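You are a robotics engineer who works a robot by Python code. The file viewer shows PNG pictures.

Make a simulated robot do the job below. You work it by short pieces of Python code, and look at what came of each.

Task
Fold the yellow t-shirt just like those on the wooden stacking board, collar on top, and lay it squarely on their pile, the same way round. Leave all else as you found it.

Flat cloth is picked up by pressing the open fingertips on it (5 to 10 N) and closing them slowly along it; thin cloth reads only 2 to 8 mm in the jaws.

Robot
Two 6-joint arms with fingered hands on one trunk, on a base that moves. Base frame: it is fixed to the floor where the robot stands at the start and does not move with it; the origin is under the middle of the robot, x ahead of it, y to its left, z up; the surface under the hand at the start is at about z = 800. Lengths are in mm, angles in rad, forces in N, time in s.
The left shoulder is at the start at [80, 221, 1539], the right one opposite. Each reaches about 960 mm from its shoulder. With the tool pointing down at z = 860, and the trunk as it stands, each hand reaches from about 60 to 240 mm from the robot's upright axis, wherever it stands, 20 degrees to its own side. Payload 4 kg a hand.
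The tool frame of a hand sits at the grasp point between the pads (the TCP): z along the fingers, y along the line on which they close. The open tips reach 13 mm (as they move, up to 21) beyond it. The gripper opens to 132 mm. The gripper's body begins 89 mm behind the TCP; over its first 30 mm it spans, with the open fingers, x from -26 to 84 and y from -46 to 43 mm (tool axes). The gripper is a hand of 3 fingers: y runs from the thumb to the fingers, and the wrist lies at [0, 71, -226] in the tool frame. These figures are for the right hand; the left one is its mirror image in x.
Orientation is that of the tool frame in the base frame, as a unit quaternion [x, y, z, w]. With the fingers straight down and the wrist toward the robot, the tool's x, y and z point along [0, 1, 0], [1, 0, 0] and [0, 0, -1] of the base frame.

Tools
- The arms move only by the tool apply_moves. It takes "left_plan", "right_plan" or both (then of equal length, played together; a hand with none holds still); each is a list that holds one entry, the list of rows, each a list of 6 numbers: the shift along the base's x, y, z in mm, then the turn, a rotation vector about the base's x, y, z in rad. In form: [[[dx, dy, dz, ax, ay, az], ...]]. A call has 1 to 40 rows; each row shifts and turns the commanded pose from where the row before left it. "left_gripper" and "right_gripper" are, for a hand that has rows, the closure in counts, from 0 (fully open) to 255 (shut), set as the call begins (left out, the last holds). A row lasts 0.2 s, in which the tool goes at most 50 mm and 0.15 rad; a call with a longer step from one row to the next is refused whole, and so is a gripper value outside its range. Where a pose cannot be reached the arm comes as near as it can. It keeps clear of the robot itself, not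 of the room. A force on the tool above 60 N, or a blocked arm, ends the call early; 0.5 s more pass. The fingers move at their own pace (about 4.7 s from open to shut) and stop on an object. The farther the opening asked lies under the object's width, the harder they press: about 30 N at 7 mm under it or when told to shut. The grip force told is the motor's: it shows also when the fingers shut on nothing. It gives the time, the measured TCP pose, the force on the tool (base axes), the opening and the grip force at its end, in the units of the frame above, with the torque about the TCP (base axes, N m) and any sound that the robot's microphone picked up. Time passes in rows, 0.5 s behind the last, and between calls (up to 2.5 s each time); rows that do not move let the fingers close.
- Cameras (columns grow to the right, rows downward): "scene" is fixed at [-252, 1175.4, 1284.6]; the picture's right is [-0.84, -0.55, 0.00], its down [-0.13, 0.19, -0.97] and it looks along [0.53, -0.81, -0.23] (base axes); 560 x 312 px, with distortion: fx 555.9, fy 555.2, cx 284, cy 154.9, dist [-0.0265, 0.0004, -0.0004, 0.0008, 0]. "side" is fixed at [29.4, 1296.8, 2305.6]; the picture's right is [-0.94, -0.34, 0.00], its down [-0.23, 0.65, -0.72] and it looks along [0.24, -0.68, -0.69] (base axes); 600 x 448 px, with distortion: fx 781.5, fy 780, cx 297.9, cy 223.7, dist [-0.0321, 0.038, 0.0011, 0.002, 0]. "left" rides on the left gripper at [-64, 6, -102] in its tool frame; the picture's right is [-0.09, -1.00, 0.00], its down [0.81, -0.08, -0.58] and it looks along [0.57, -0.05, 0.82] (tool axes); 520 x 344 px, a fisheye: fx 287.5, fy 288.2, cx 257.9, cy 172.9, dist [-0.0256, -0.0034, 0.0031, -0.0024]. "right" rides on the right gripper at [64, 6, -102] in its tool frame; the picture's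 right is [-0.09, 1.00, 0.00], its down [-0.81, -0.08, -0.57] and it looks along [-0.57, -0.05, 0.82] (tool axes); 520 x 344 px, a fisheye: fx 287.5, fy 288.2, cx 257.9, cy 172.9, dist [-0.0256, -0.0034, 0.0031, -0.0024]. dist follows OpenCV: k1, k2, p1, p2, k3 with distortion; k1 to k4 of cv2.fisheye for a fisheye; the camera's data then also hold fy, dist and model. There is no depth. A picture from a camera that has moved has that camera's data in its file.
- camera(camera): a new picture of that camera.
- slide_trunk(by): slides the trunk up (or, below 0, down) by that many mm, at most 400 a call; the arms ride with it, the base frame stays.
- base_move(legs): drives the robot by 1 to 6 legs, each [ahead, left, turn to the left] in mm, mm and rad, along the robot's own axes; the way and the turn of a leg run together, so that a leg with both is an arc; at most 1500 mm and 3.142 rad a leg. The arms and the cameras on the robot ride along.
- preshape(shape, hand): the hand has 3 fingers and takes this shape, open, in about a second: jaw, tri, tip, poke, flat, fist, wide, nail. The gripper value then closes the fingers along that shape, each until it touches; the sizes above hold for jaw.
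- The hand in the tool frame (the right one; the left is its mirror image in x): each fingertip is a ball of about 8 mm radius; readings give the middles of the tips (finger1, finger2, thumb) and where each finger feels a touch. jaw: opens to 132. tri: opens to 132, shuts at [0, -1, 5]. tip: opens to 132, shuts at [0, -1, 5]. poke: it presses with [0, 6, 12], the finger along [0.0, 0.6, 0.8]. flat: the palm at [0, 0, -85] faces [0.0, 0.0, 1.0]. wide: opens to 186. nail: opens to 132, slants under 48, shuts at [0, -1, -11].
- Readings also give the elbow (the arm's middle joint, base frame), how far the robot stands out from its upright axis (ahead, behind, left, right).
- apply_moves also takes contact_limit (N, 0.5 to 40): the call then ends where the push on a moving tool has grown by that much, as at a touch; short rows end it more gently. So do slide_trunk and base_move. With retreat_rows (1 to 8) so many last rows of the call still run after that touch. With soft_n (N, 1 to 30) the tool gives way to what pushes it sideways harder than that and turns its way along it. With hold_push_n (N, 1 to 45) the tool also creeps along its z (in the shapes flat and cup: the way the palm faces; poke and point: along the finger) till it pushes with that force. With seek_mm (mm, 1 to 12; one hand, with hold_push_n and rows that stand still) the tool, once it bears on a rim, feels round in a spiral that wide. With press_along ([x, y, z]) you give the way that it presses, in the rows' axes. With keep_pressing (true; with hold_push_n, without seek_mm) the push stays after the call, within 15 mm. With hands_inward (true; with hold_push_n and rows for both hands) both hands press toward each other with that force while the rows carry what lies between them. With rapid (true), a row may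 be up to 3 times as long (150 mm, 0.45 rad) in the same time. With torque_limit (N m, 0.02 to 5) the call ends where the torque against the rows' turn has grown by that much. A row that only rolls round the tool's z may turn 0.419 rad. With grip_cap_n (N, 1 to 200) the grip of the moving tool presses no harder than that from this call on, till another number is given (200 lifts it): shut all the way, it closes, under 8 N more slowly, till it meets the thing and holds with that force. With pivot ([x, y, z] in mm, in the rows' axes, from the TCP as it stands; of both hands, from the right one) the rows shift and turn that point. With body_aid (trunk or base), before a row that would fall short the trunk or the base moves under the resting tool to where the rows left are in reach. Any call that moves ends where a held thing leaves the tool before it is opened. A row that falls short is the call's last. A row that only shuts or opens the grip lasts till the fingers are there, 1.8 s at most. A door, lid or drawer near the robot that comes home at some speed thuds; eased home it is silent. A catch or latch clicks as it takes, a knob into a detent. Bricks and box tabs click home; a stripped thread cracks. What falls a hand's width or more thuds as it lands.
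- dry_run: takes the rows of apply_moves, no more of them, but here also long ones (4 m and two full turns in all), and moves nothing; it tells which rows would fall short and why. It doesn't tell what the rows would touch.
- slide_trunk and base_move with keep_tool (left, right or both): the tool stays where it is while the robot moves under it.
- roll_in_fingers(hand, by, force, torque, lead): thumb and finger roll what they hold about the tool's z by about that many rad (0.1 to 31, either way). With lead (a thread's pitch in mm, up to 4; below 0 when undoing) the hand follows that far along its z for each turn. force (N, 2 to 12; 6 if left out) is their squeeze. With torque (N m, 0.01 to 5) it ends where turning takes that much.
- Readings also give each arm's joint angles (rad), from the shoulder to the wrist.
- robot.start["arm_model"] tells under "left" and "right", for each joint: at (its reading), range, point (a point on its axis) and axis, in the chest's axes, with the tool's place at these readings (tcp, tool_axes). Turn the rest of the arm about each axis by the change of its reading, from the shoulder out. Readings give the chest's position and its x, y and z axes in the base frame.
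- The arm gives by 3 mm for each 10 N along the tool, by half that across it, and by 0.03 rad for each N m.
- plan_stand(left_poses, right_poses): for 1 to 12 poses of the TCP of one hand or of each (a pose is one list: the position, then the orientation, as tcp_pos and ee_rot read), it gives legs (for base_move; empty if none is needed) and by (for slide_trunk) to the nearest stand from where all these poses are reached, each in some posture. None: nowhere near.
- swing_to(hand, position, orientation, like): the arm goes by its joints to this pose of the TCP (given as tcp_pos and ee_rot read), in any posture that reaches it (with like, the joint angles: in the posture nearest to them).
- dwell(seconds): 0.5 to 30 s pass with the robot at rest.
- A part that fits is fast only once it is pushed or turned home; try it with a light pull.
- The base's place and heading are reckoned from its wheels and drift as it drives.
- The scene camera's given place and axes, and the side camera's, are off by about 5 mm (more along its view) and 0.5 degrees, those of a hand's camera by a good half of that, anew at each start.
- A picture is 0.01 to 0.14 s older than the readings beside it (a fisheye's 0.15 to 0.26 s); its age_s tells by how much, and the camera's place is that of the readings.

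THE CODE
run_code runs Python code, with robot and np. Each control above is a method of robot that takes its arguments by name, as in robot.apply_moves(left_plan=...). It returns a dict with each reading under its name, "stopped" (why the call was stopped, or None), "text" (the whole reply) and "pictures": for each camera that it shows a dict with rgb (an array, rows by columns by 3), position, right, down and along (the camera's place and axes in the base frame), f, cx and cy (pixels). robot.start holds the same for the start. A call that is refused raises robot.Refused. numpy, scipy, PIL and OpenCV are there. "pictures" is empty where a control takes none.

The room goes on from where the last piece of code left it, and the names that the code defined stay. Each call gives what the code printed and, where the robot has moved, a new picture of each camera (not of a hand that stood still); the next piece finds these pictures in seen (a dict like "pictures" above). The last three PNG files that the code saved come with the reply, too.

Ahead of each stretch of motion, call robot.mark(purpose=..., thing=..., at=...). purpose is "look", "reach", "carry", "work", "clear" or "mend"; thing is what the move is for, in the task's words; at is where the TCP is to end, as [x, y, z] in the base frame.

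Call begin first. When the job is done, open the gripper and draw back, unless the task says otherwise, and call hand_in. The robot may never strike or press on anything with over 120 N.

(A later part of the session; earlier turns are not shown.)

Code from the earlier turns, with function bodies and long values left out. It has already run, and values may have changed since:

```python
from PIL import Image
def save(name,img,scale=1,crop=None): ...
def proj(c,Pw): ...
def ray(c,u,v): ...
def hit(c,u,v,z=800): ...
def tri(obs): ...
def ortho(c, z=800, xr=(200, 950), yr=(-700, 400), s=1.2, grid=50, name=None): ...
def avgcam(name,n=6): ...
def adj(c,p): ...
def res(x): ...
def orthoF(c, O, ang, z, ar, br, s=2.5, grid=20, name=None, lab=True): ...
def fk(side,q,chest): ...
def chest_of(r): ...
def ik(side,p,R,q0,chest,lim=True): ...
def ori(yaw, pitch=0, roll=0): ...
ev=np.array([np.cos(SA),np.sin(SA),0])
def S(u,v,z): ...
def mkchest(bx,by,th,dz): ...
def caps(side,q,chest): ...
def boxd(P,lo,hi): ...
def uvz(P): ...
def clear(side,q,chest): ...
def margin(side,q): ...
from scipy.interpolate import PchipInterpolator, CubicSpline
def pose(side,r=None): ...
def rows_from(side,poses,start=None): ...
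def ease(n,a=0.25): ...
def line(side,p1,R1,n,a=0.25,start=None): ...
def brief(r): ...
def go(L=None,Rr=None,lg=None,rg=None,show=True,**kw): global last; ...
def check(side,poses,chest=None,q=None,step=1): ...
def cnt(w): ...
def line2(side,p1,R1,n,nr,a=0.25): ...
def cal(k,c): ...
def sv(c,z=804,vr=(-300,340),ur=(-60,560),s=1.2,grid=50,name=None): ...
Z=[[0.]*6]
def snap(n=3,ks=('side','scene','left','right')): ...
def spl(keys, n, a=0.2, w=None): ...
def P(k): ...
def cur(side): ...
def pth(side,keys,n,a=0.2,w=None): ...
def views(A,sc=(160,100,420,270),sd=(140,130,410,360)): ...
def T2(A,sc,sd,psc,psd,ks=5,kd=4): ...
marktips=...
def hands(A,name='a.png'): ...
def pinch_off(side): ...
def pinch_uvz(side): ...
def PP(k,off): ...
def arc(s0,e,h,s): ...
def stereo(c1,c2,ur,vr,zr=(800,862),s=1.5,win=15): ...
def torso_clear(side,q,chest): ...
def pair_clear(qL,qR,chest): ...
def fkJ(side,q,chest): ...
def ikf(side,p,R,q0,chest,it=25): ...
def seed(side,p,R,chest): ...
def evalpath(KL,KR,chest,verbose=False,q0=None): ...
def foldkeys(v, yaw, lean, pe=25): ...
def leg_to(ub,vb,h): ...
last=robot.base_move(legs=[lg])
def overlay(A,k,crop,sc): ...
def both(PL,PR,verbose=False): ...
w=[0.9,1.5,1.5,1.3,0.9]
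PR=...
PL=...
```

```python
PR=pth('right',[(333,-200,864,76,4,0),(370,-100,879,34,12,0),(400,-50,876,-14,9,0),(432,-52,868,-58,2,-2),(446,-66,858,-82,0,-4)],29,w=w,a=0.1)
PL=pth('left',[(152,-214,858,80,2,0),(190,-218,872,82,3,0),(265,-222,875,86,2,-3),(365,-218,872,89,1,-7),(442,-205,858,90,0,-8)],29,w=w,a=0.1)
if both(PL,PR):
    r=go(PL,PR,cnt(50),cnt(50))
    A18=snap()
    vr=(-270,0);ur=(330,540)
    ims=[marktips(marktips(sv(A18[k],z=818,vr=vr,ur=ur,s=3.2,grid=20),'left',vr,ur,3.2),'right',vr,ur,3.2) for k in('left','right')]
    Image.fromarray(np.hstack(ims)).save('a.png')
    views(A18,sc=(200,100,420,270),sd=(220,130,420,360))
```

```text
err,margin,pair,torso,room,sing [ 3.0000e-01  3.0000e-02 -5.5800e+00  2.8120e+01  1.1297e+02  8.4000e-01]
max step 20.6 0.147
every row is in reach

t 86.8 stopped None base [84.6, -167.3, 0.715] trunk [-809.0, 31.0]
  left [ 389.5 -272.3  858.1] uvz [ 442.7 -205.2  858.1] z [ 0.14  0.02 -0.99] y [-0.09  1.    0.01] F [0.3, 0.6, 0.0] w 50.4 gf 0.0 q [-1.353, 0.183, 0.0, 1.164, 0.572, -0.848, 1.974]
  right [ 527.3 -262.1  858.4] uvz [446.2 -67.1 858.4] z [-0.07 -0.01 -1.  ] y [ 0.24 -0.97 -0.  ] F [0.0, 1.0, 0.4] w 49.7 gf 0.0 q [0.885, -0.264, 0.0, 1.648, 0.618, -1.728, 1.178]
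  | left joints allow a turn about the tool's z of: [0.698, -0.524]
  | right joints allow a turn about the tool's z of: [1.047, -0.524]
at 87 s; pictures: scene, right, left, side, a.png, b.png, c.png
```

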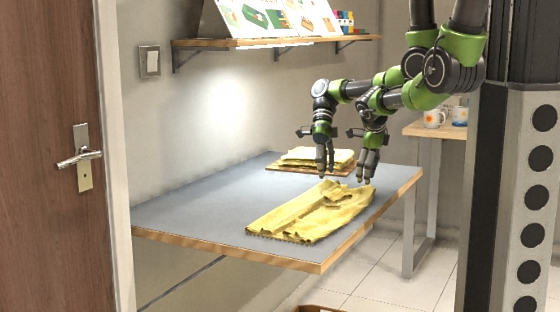

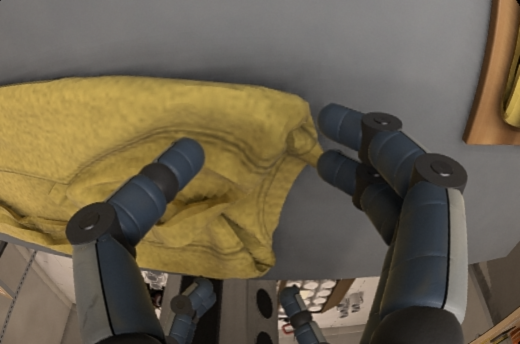

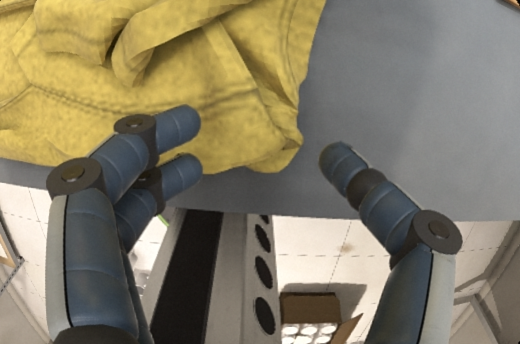

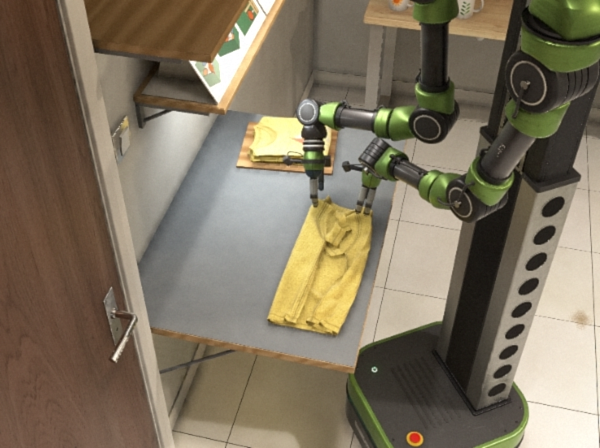

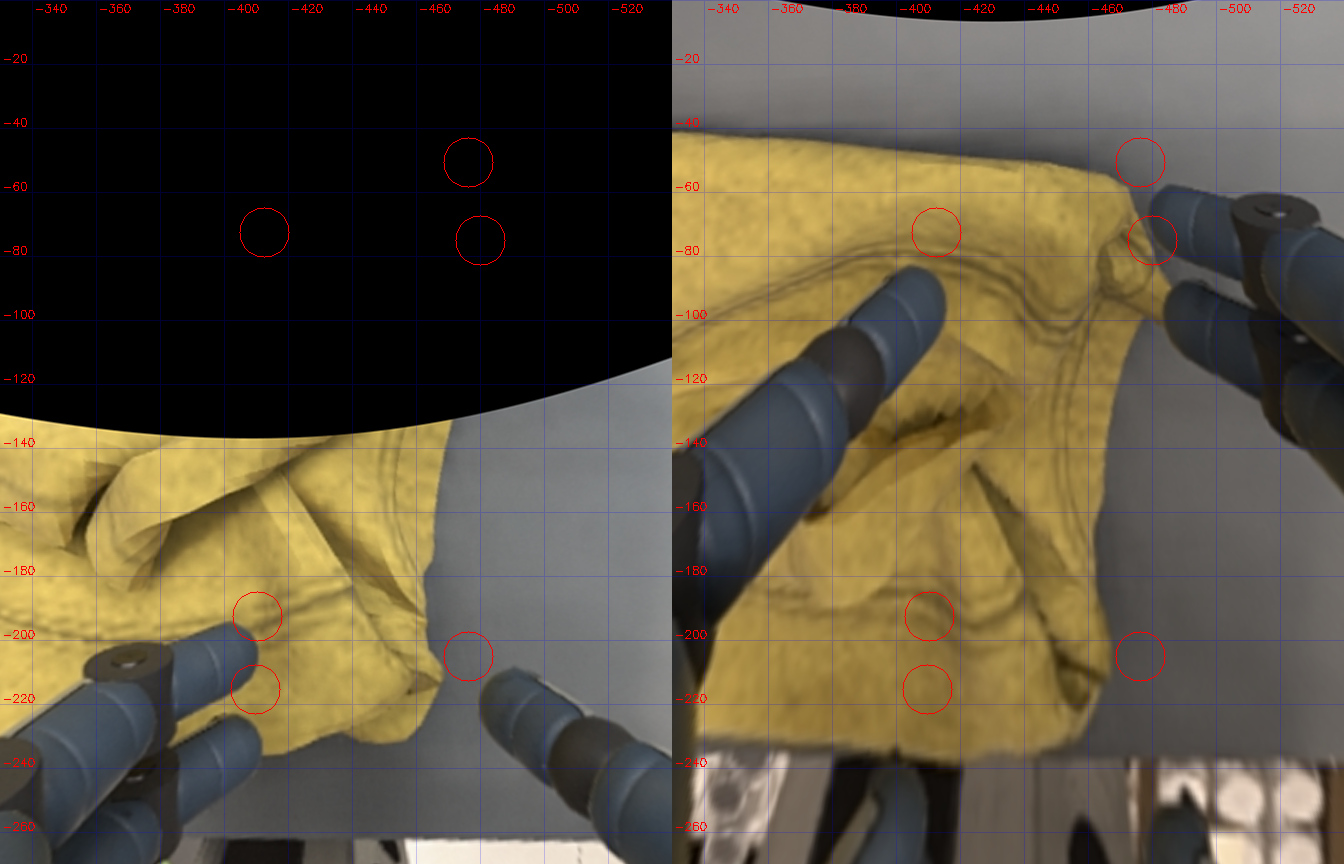

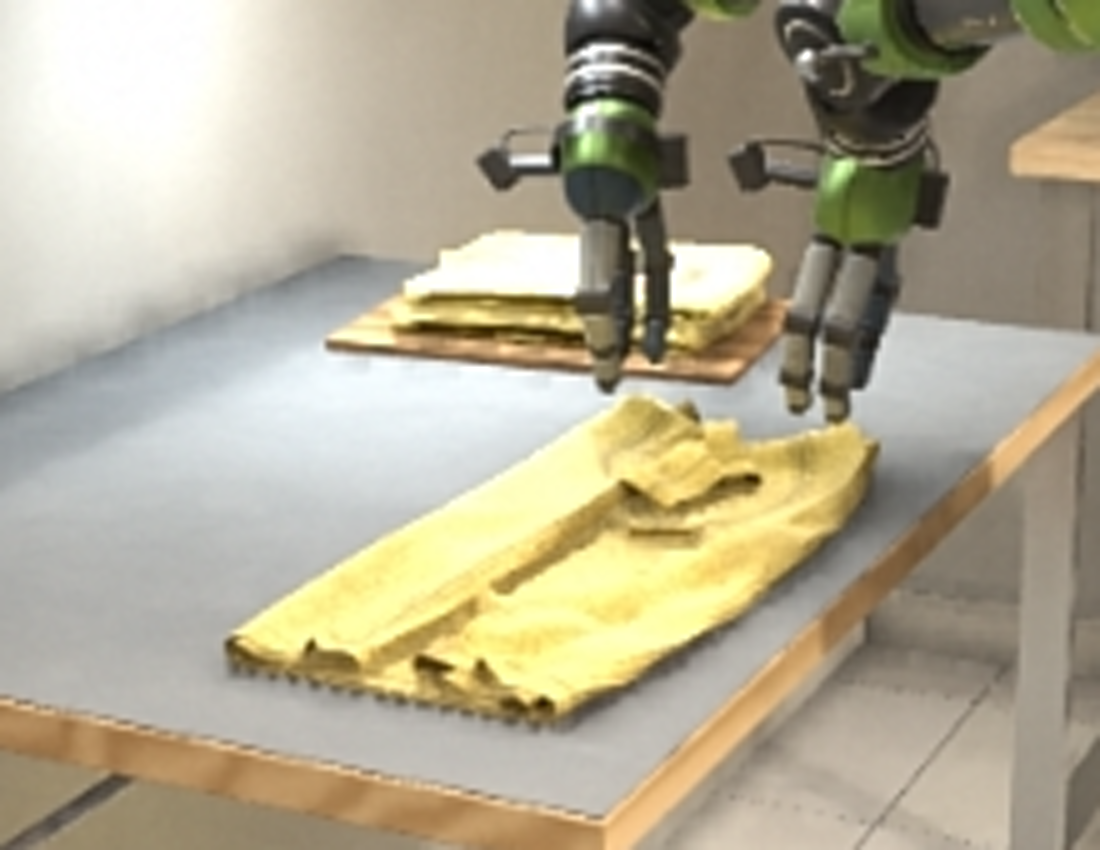

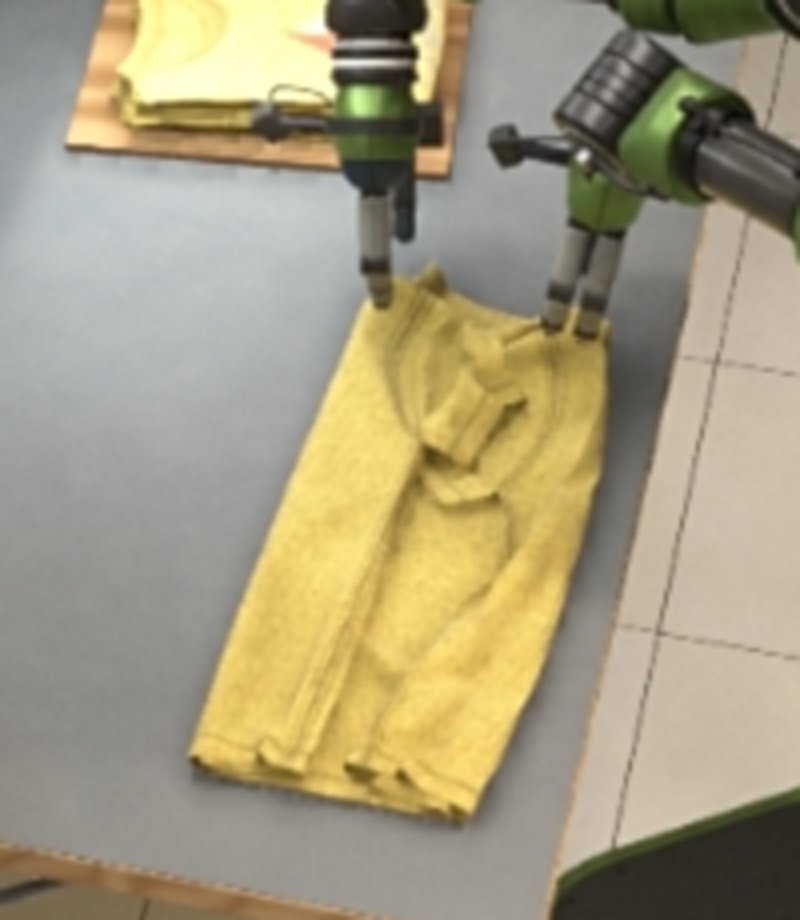

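```python
PR=pth('right',[(453,-70,820,-82,-4,-4)],6)
PL=pth('left',[(447,-208,820,90,5,-7)],6)
if both(PL,PR):
    r=go(PL,PR,show=False)
    r=go(Z*4,Z*4,hold_push_n=6)
    r=go(Z*9,Z*9,255,255,hold_push_n=6)
    print(r['left_fingertips'],r['right_fingertips'])
    A19=snap();hands(A19);views(A19,sc=(200,100,420,270),sd=(220,130,420,360))
```

```text
err,margin,pair,torso,room,sing [  0.27   0.29  -7.83  50.95 153.22   0.75]
max step 8.1 0.017
every row is in reach

t 89.6 stopped None base [84.5, -167.3, 0.715] trunk [-809.0, 31.0]
  left [ 388.1 -277.3  817. ] uvz [ 447.5 -207.1  817. ] z [ 0.11  0.09 -0.99] y [-0.11  0.99  0.07] F [-1.4, -0.2, 6.8] w 50.2 gf 0.1 q [-1.386, 0.288, 0.0, 0.902, 0.552, -0.733, 1.97]
  right [ 523.4 -268.6  817.3] uvz [452.3 -71.6 817.3] z [-0.09  0.04 -1.  ] y [ 0.23 -0.97 -0.06] F [-0.2, 0.2, 2.6] w 49.7 gf 0.1 q [0.955, -0.209, 0.0, 1.457, 0.634, -1.684, 1.054]
  | left_touch: [-, -, [4.8, -35.4, 14.2]]
  | right_touch: [[15.6, 32.5, 13.9], -, -]
  | left joints allow a turn about the tool's z of: [0.698, -0.524]
  | right joints allow a turn about the tool's z of: [1.222, -1.047]
t 95.6 stopped None base [84.6, -167.3, 0.715] trunk [-809.0, 31.0]
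  left [ 388.7 -276.1  815.7] uvz [ 446.4 -206.4  815.7] z [ 0.11  0.1  -0.99] y [-0.11  0.99  0.09] F [0.2, 1.6, 6.4] w 4.3 gf 29.5 q [-1.389, 0.293, 0.0, 0.892, 0.532, -0.728, 1.986]
  right [ 523.3 -268.5  815.4] uvz [452.2 -71.7 815.4] z [-0.09  0.05 -1.  ] y [ 0.23 -0.97 -0.07] F [-1.6, 0.0, 5.4] w 1.0 gf 30.0 q [0.956, -0.206, 0.0, 1.447, 0.635, -1.684, 1.049]
  | left joints allow a turn about the tool's z of: [0.698, -0.524]
  | right joints allow a turn about the tool's z of: [1.222, -1.222]
[[-12.4, 13.2, 6.0], [11.9, 15.9, 3.3], [0.4, -1.2, 2.9]] [[12.1, 2.2, 4.1], [-12.1, 1.6, 5.7], [0.0, -11.2, 3.1]]
at 96 s; pictures: scene, right, left, side, a.png, b.png, c.png
```

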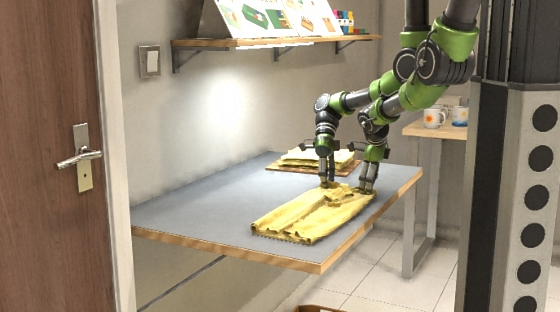

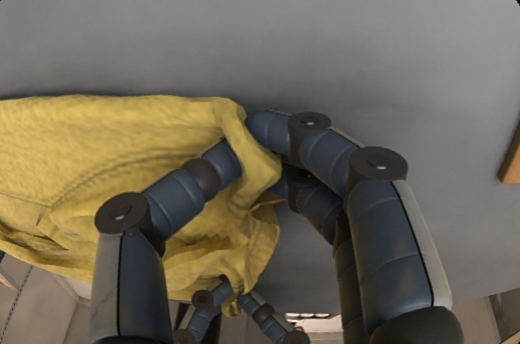

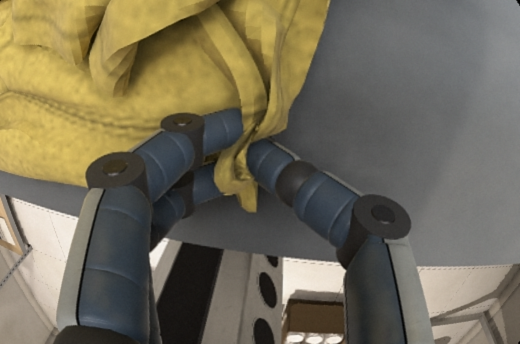

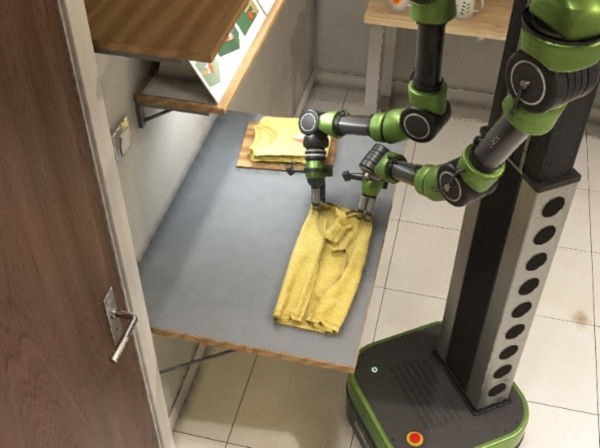

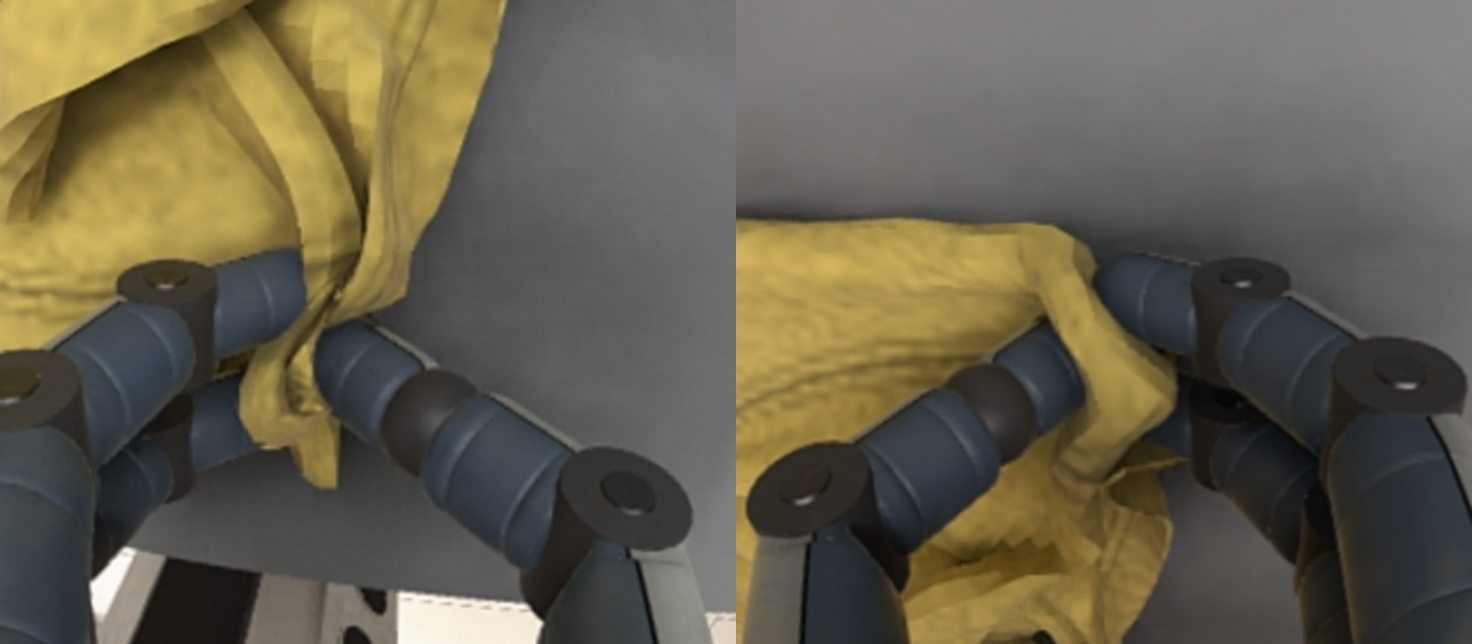

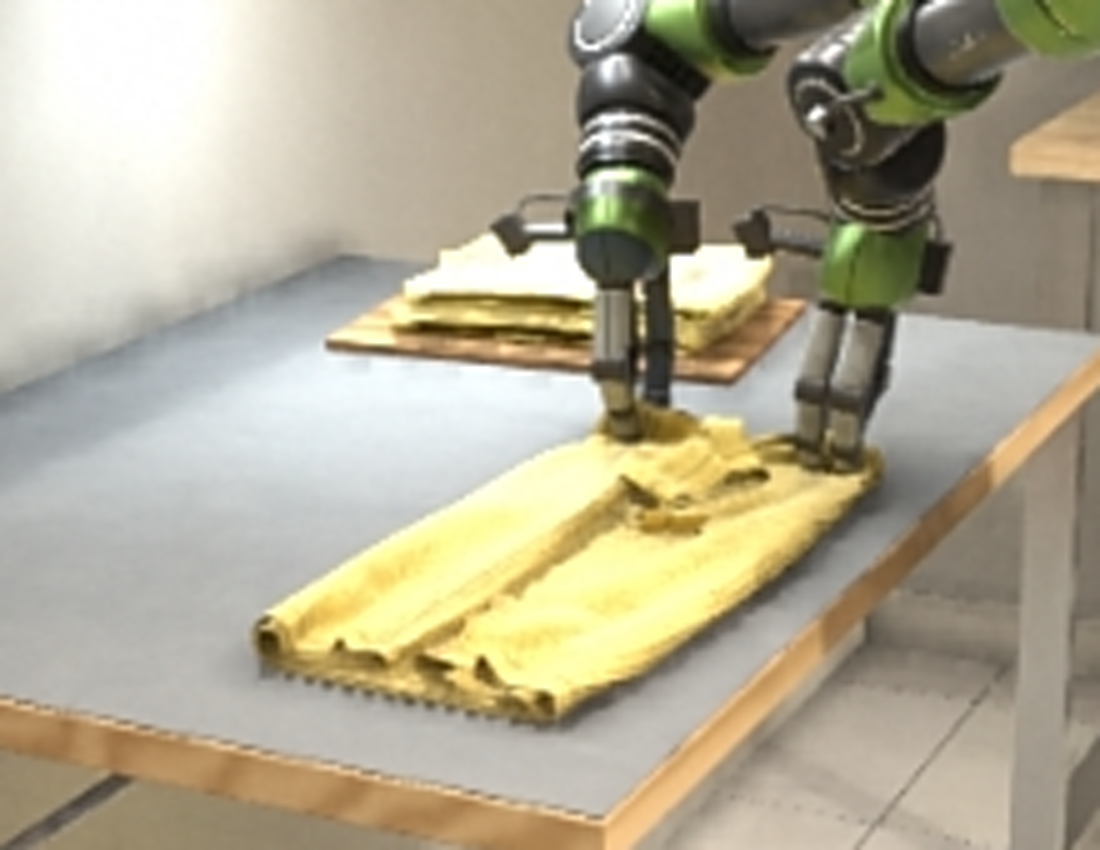

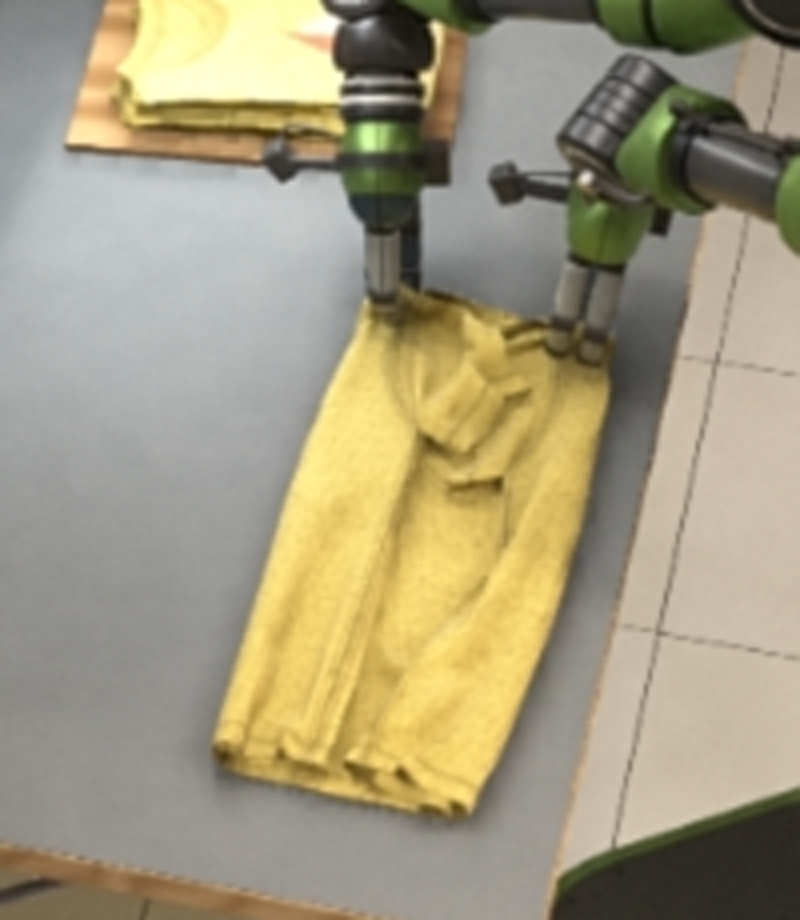

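```python
oL,oR=pinch_off('left'),pinch_off('right');sL,sR=pinch_uvz('left'),pinch_uvz('right');print(oL,oR,sL,sR)
cL,cR_=cur('left'),cur('right');print(cL.round(1),cR_.round(1))
n=32;ss=ease(n,0.17)
F=lambda xs,ys:PchipInterpolator(xs,ys)
fvL=F([0,.3,1],[sL[1],-208,-208]);fvR=F([0,.3,1],[sR[1],-66,-63])
def arc2(s0,ue,ze,h,s,fv):
    a=arc(s0,(ue,0,ze),h,s);a[1]=fv(s);return a
PL=[PP(np.r_[arc2(sL,44,848,168,s,fvL),90,F([0,.15,.5,.8,1],[cL[4],-2,-18,-27,-30])(s),F([0,.3,1],[cL[5],-14,-14])(s)],oL) for s in ss]
PR=[PP(np.r_[arc2(sR,46,848,168,s,fvR),F([0,.5,1],[cR_[3],-86,-90])(s),F([0,.15,.5,.8,1],[cR_[4],3,20,30,33])(s),F([0,.3,1],[cR_[5],-7,-7])(s)],oR) for s in ss]
ok=both(PL,PR)
sv(A19['side'],z=812,vr=(-280,20),s=2.3,name='a.png');
```

```text
[0.    6.675 3.775] [ 0.   -4.65  4.  ] [ 439.43634383 -205.98540794  812.53614938] [447.39324145 -72.60690162 811.73053028]
[ 446.4 -206.4  815.7   90.2    4.9   -7.1] [452.2 -71.7 815.4 -82.1  -3.8  -4.2]
err,margin,pair,torso,room,sing [ 0.19  0.1  -8.42 33.03 87.25  0.74]
max step 24.2 0.036
every row is in reach
at 96 s; pictures: scene, side, a.png
```

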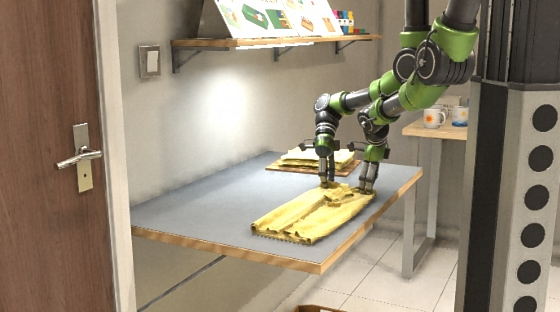

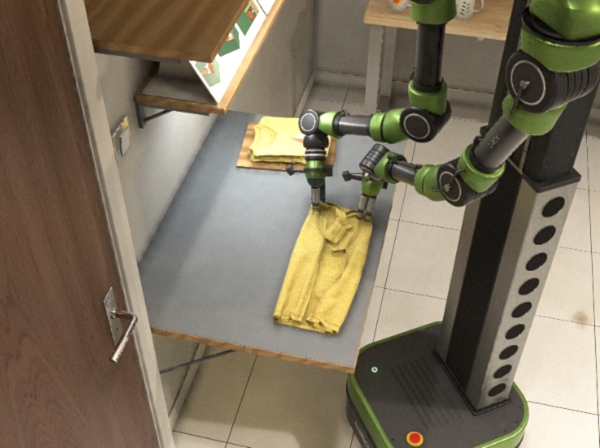

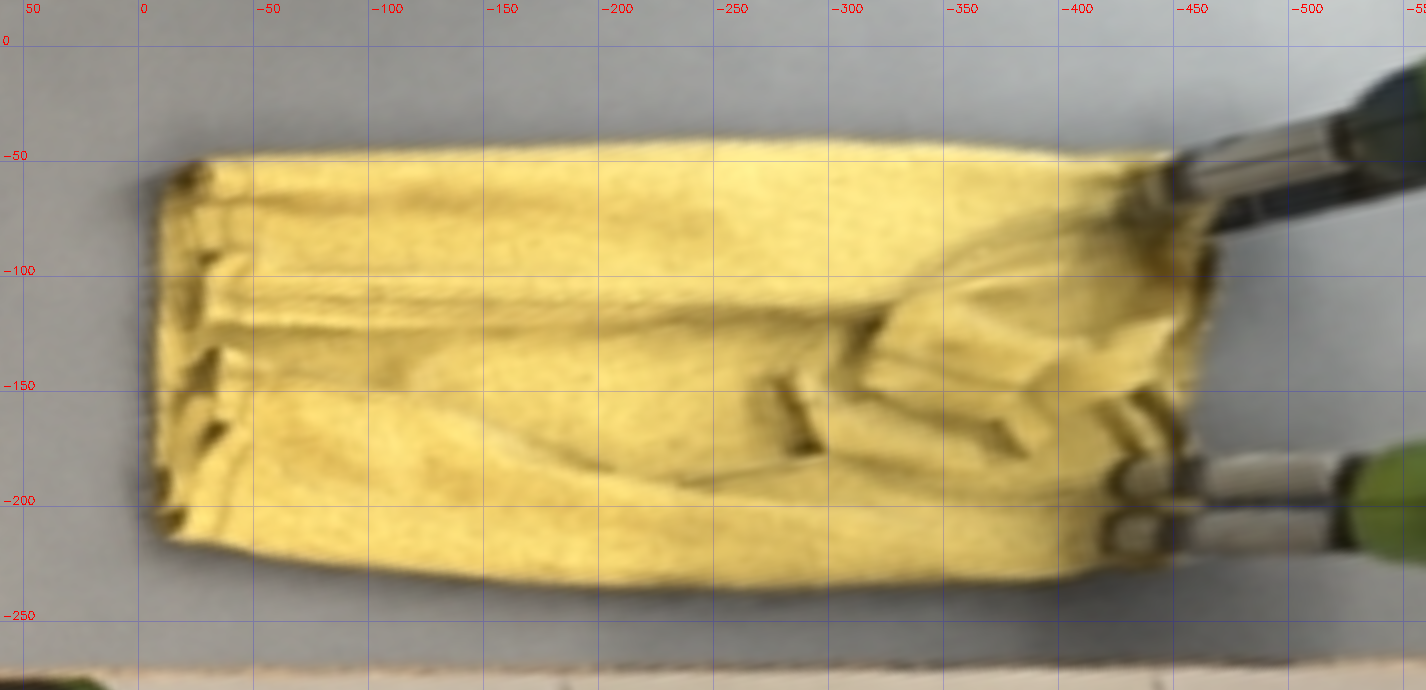

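```python
robot.mark(purpose='work',thing='yellow t-shirt: fold the collar half over the hem half',at=[float(x) for x in PR[-1][0]])
r=go(PL[:12],PR[:12])
A20=snap();hands(A20);views(A20,sc=(200,80,420,270),sd=(220,100,420,360))
```

```text
t 99.3 stopped None base [84.6, -167.3, 0.715] trunk [-809.0, 31.0]
  left [ 374.3 -167.5  974.1] uvz [ 336.9 -209.9  974.1] z [ 0.26 -0.18 -0.95] y [-0.05  0.98 -0.2 ] F [1.0, -0.4, -0.2] w 4.1 gf 30.2 q [-1.056, -0.148, 0.0, 1.813, 0.791, -1.147, 1.745]
  right [ 519.9 -158.1  973.2] uvz [342.  -64.1 973.2] z [-0.07 -0.24 -0.97] y [ 0.21 -0.95  0.22] F [-1.3, 1.0, -0.4] w 1.0 gf 30.2 q [0.304, -0.271, 0.0, 2.018, 0.492, -1.733, 1.902]
  | left joints allow a turn about the tool's z of: [1.396, -0.873]
  | right joints allow a turn about the tool's z of: [1.047, -0.349]
at 102 s; pictures: scene, right, left, side, a.png, b.png, c.png
```

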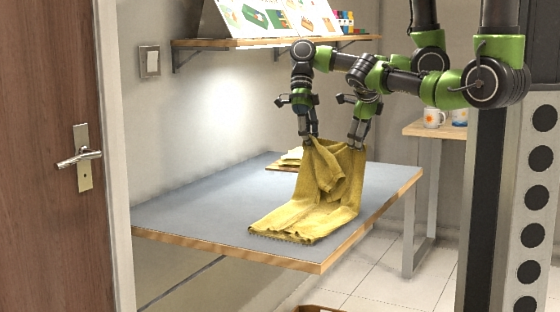

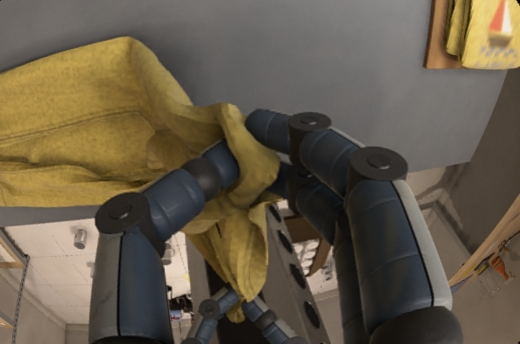

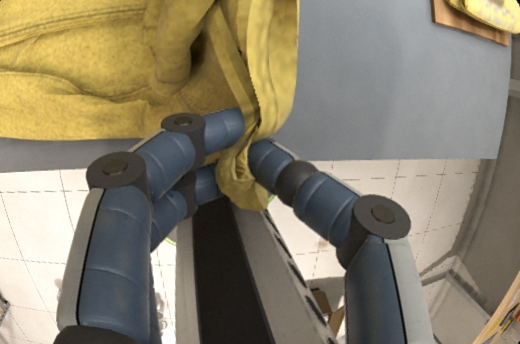

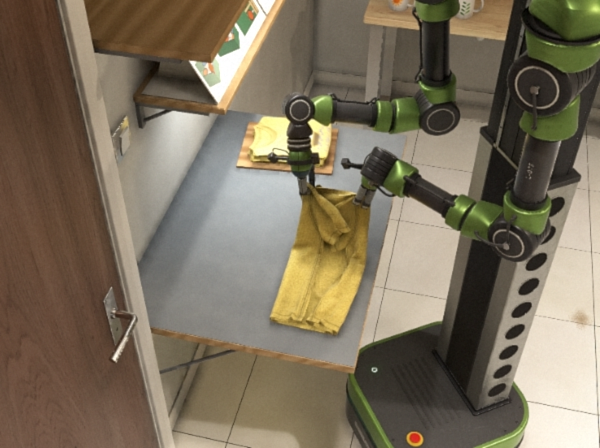

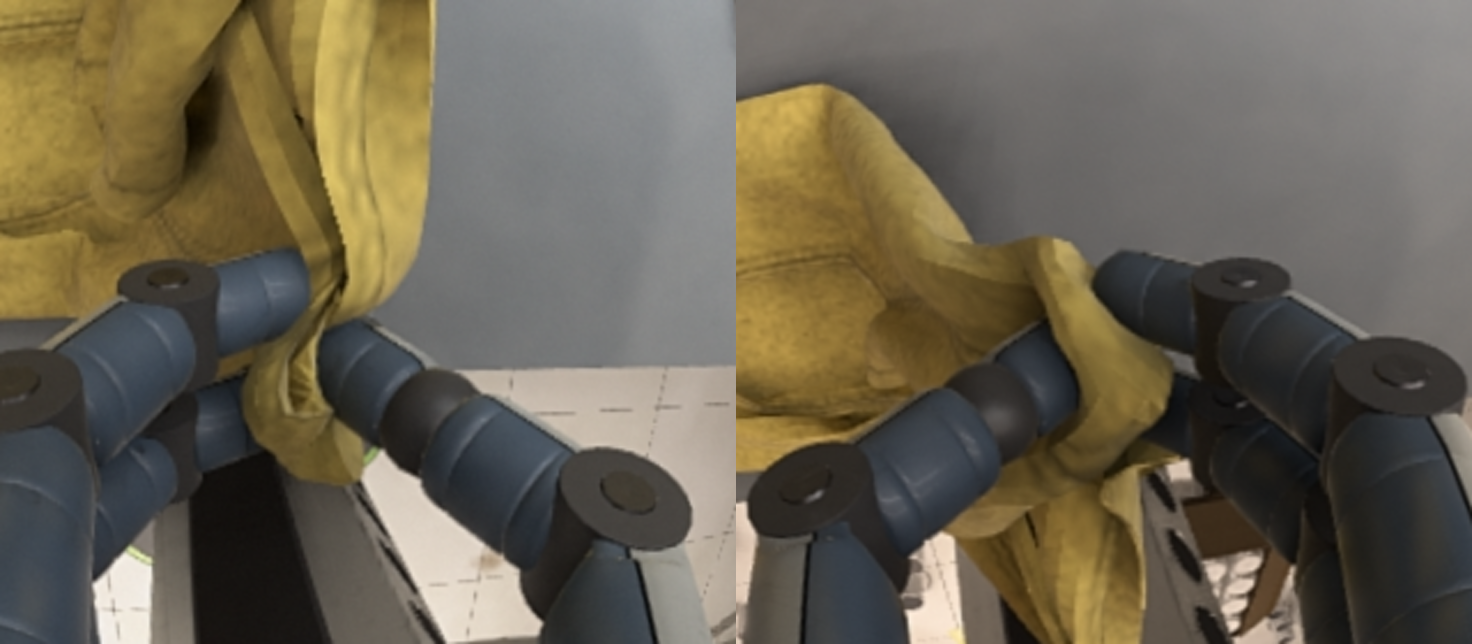

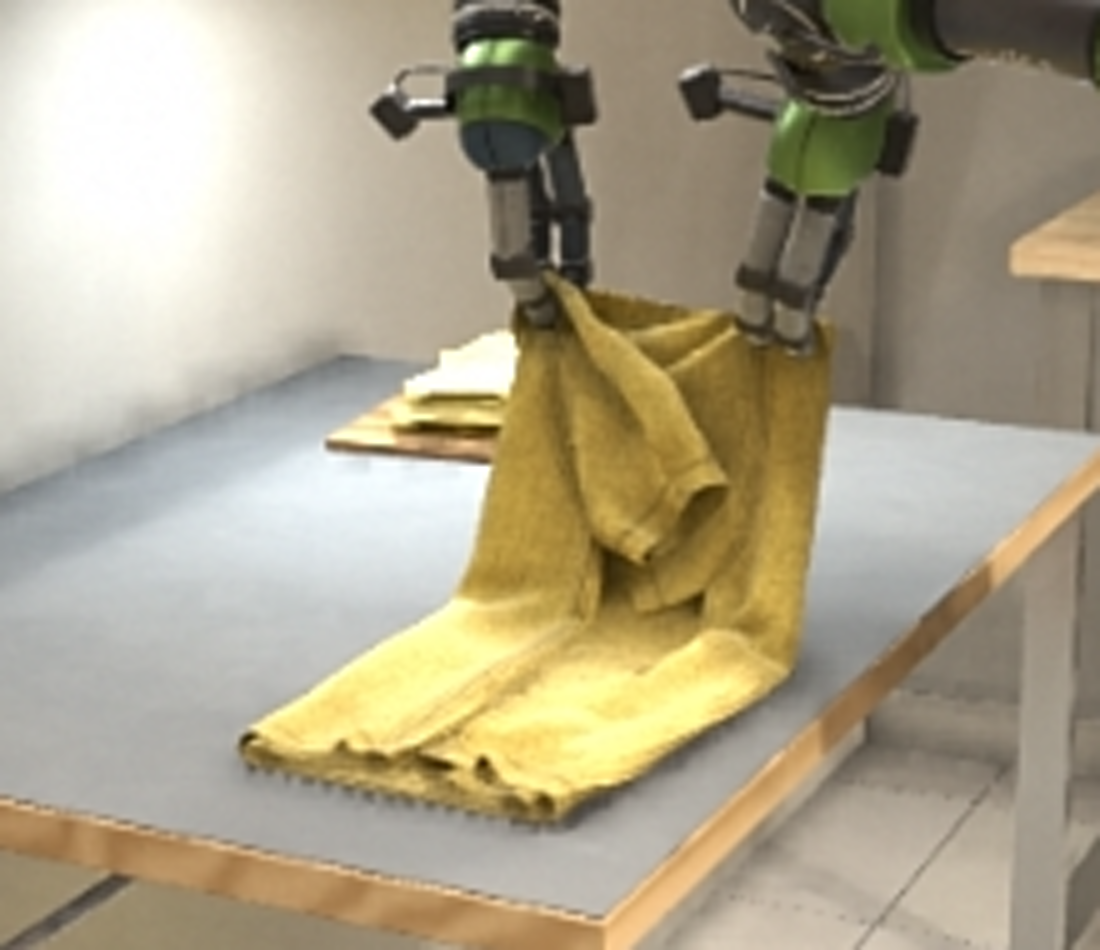

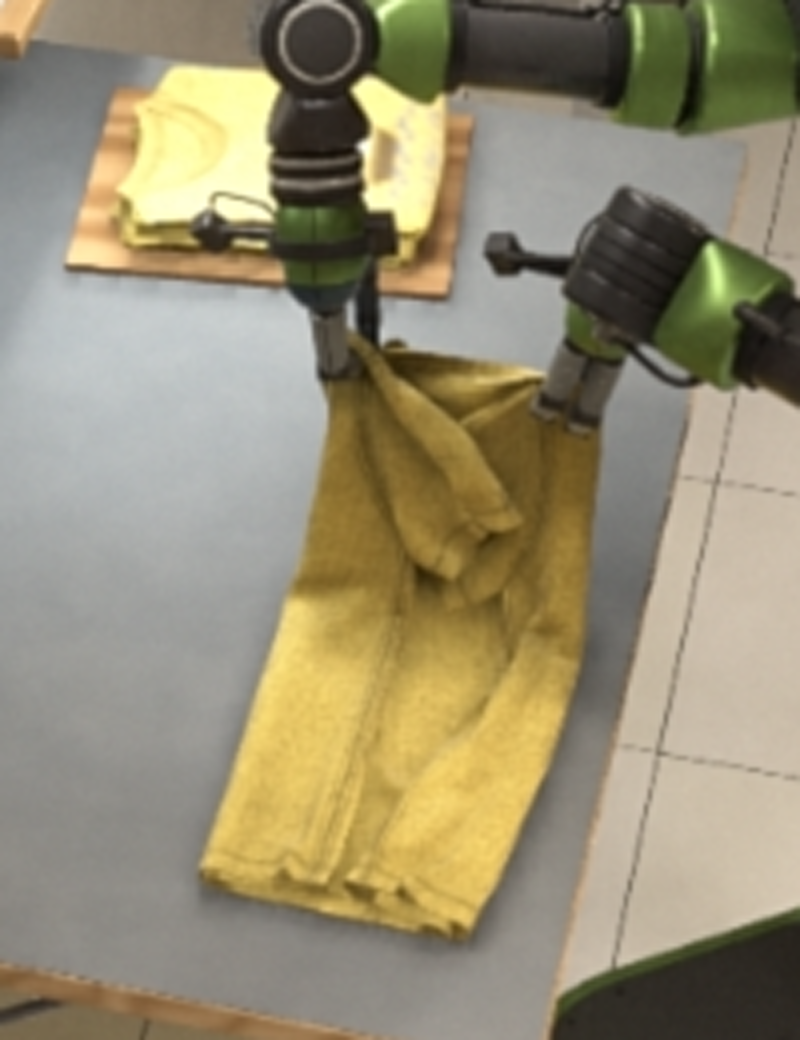

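```python
r=go(PL[12:],PR[12:])
A21=snap();hands(A21);views(A21,sc=(200,110,420,270),sd=(220,160,420,360))
```

```text
t 107.0 stopped None base [84.6, -167.3, 0.715] trunk [-809.0, 31.0]
  left [345.5 120.1 854.3] uvz [  47.9 -210.   854.3] z [ 0.26 -0.47 -0.84] y [ 0.03  0.88 -0.48] F [1.6, 0.6, 1.2] w 3.8 gf 30.0 q [-0.021, 0.091, 0.0, 1.058, 1.031, -1.847, 0.719]
  right [492.  136.5 852.9] uvz [ 46.1 -62.6 852.9] z [-0.05 -0.56 -0.83] y [ 0.14 -0.83  0.54] F [-1.1, 0.4, 0.3] w 0.7 gf 29.8 q [-0.433, 0.597, 0.0, 0.506, 0.185, -1.065, 2.546]
  | left joints allow a turn about the tool's z of: [4.014, -2.094]
  | right joints allow a turn about the tool's z of: [0.349, -0.175]
at 107 s; pictures: scene, right, left, side, a.png, b.png, c.png
```

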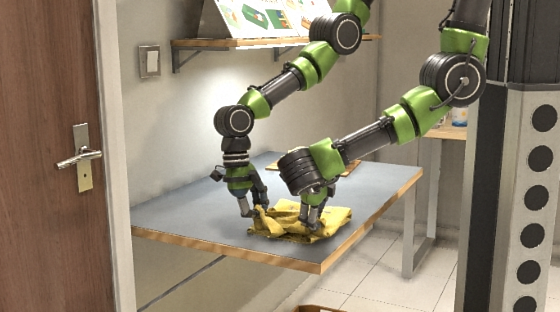

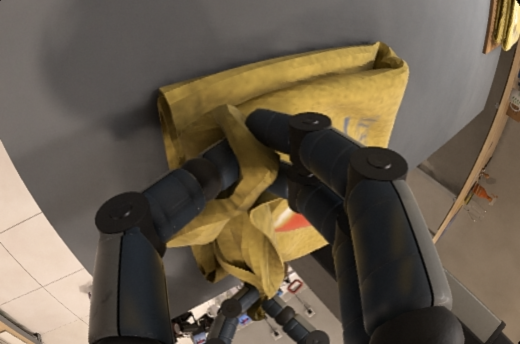

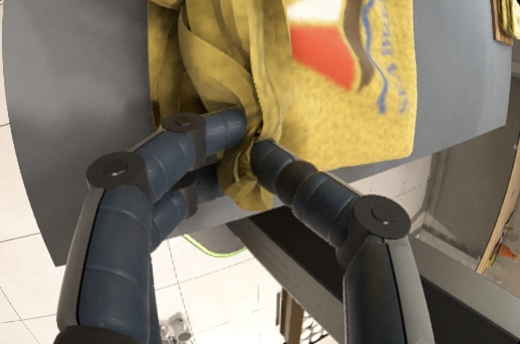

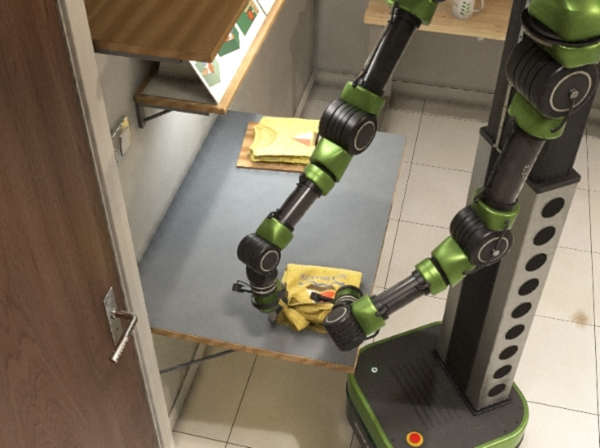

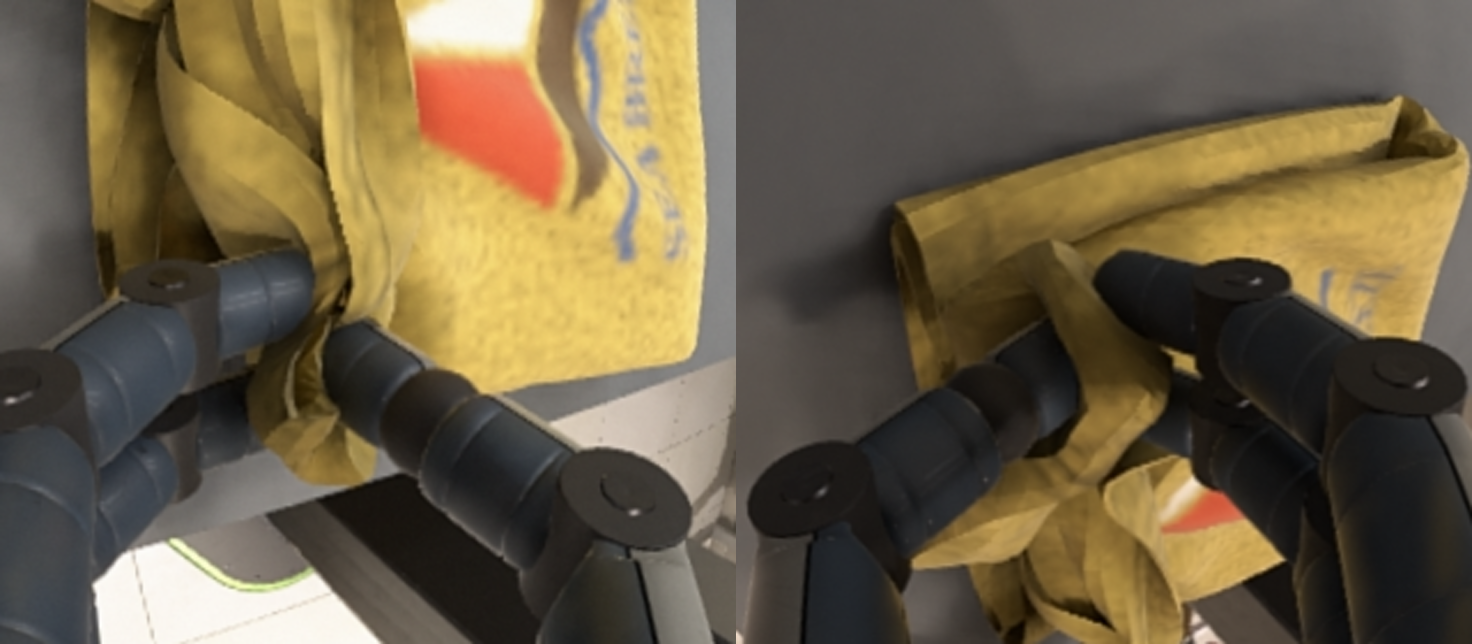

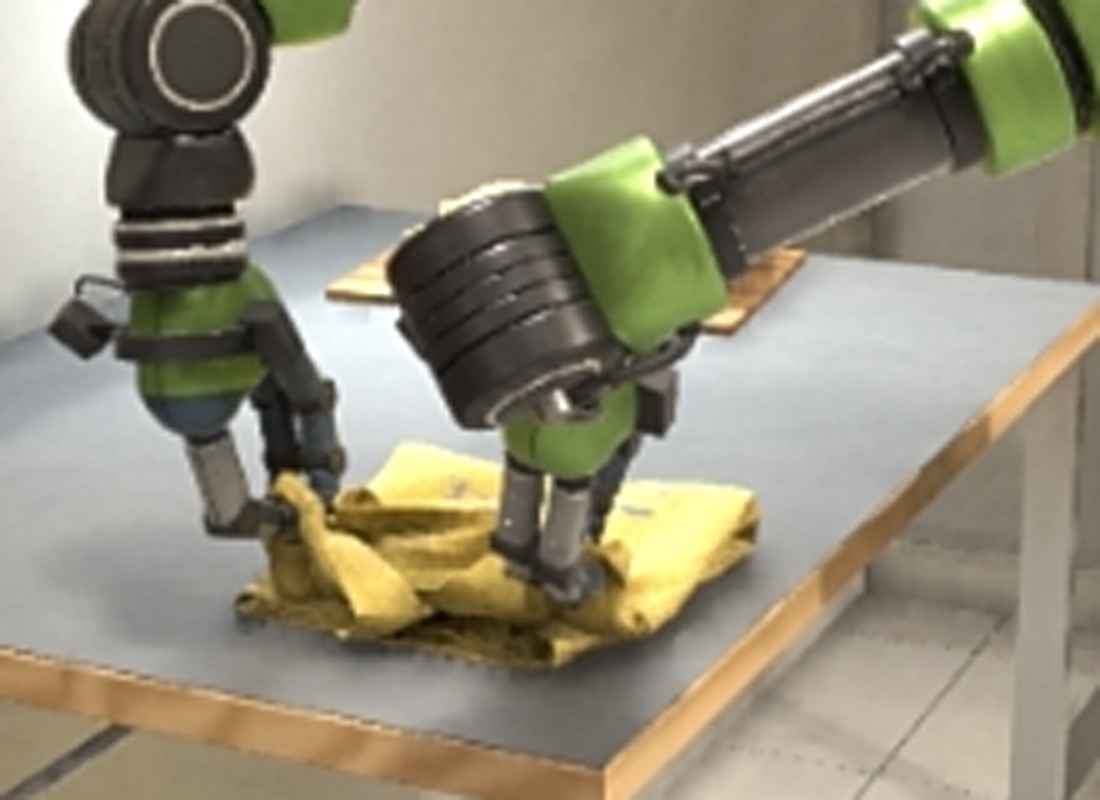

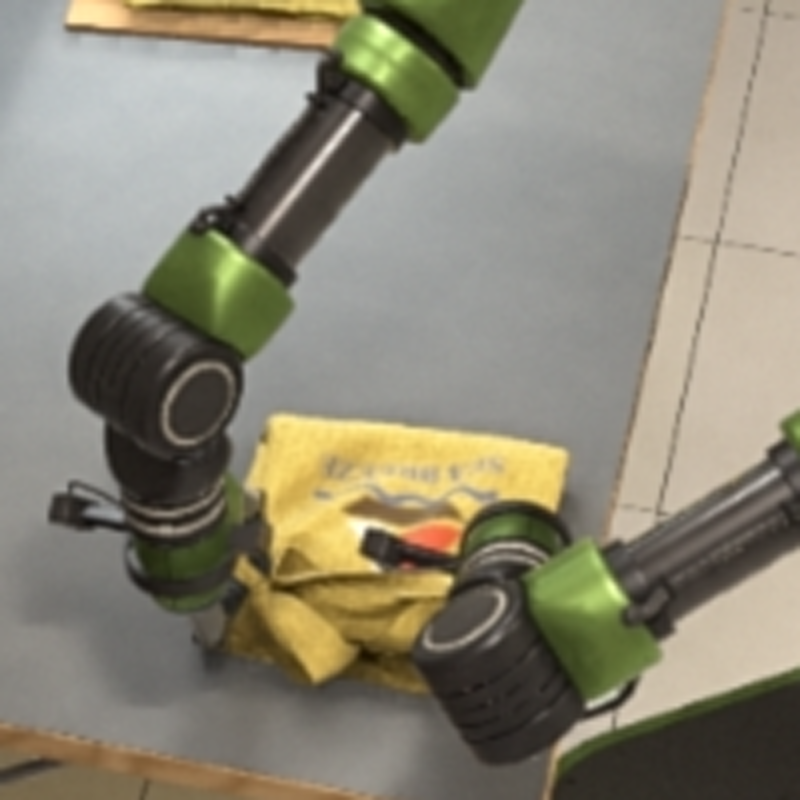

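```python
vr=(-280,10);ur=(-40,290)
ims=[sv(A21[k],z=z,vr=vr,ur=ur,s=2.2,grid=50) for k,z in(('side',830),('left',830))]
ims2=[sv(A21[k],z=z,vr=vr,ur=ur,s=2.2,grid=50) for k,z in(('right',830),('right',806))]
Image.fromarray(np.vstack([np.hstack(ims),np.hstack(ims2)])).save('a.png')
save('b.png',A21['scene']['rgb'],11,(235,185,365,255))
save('c.png',A21['side']['rgb'],11,(260,250,380,345))
```

```text
at 107 s; pictures: a.png, b.png, c.png
```

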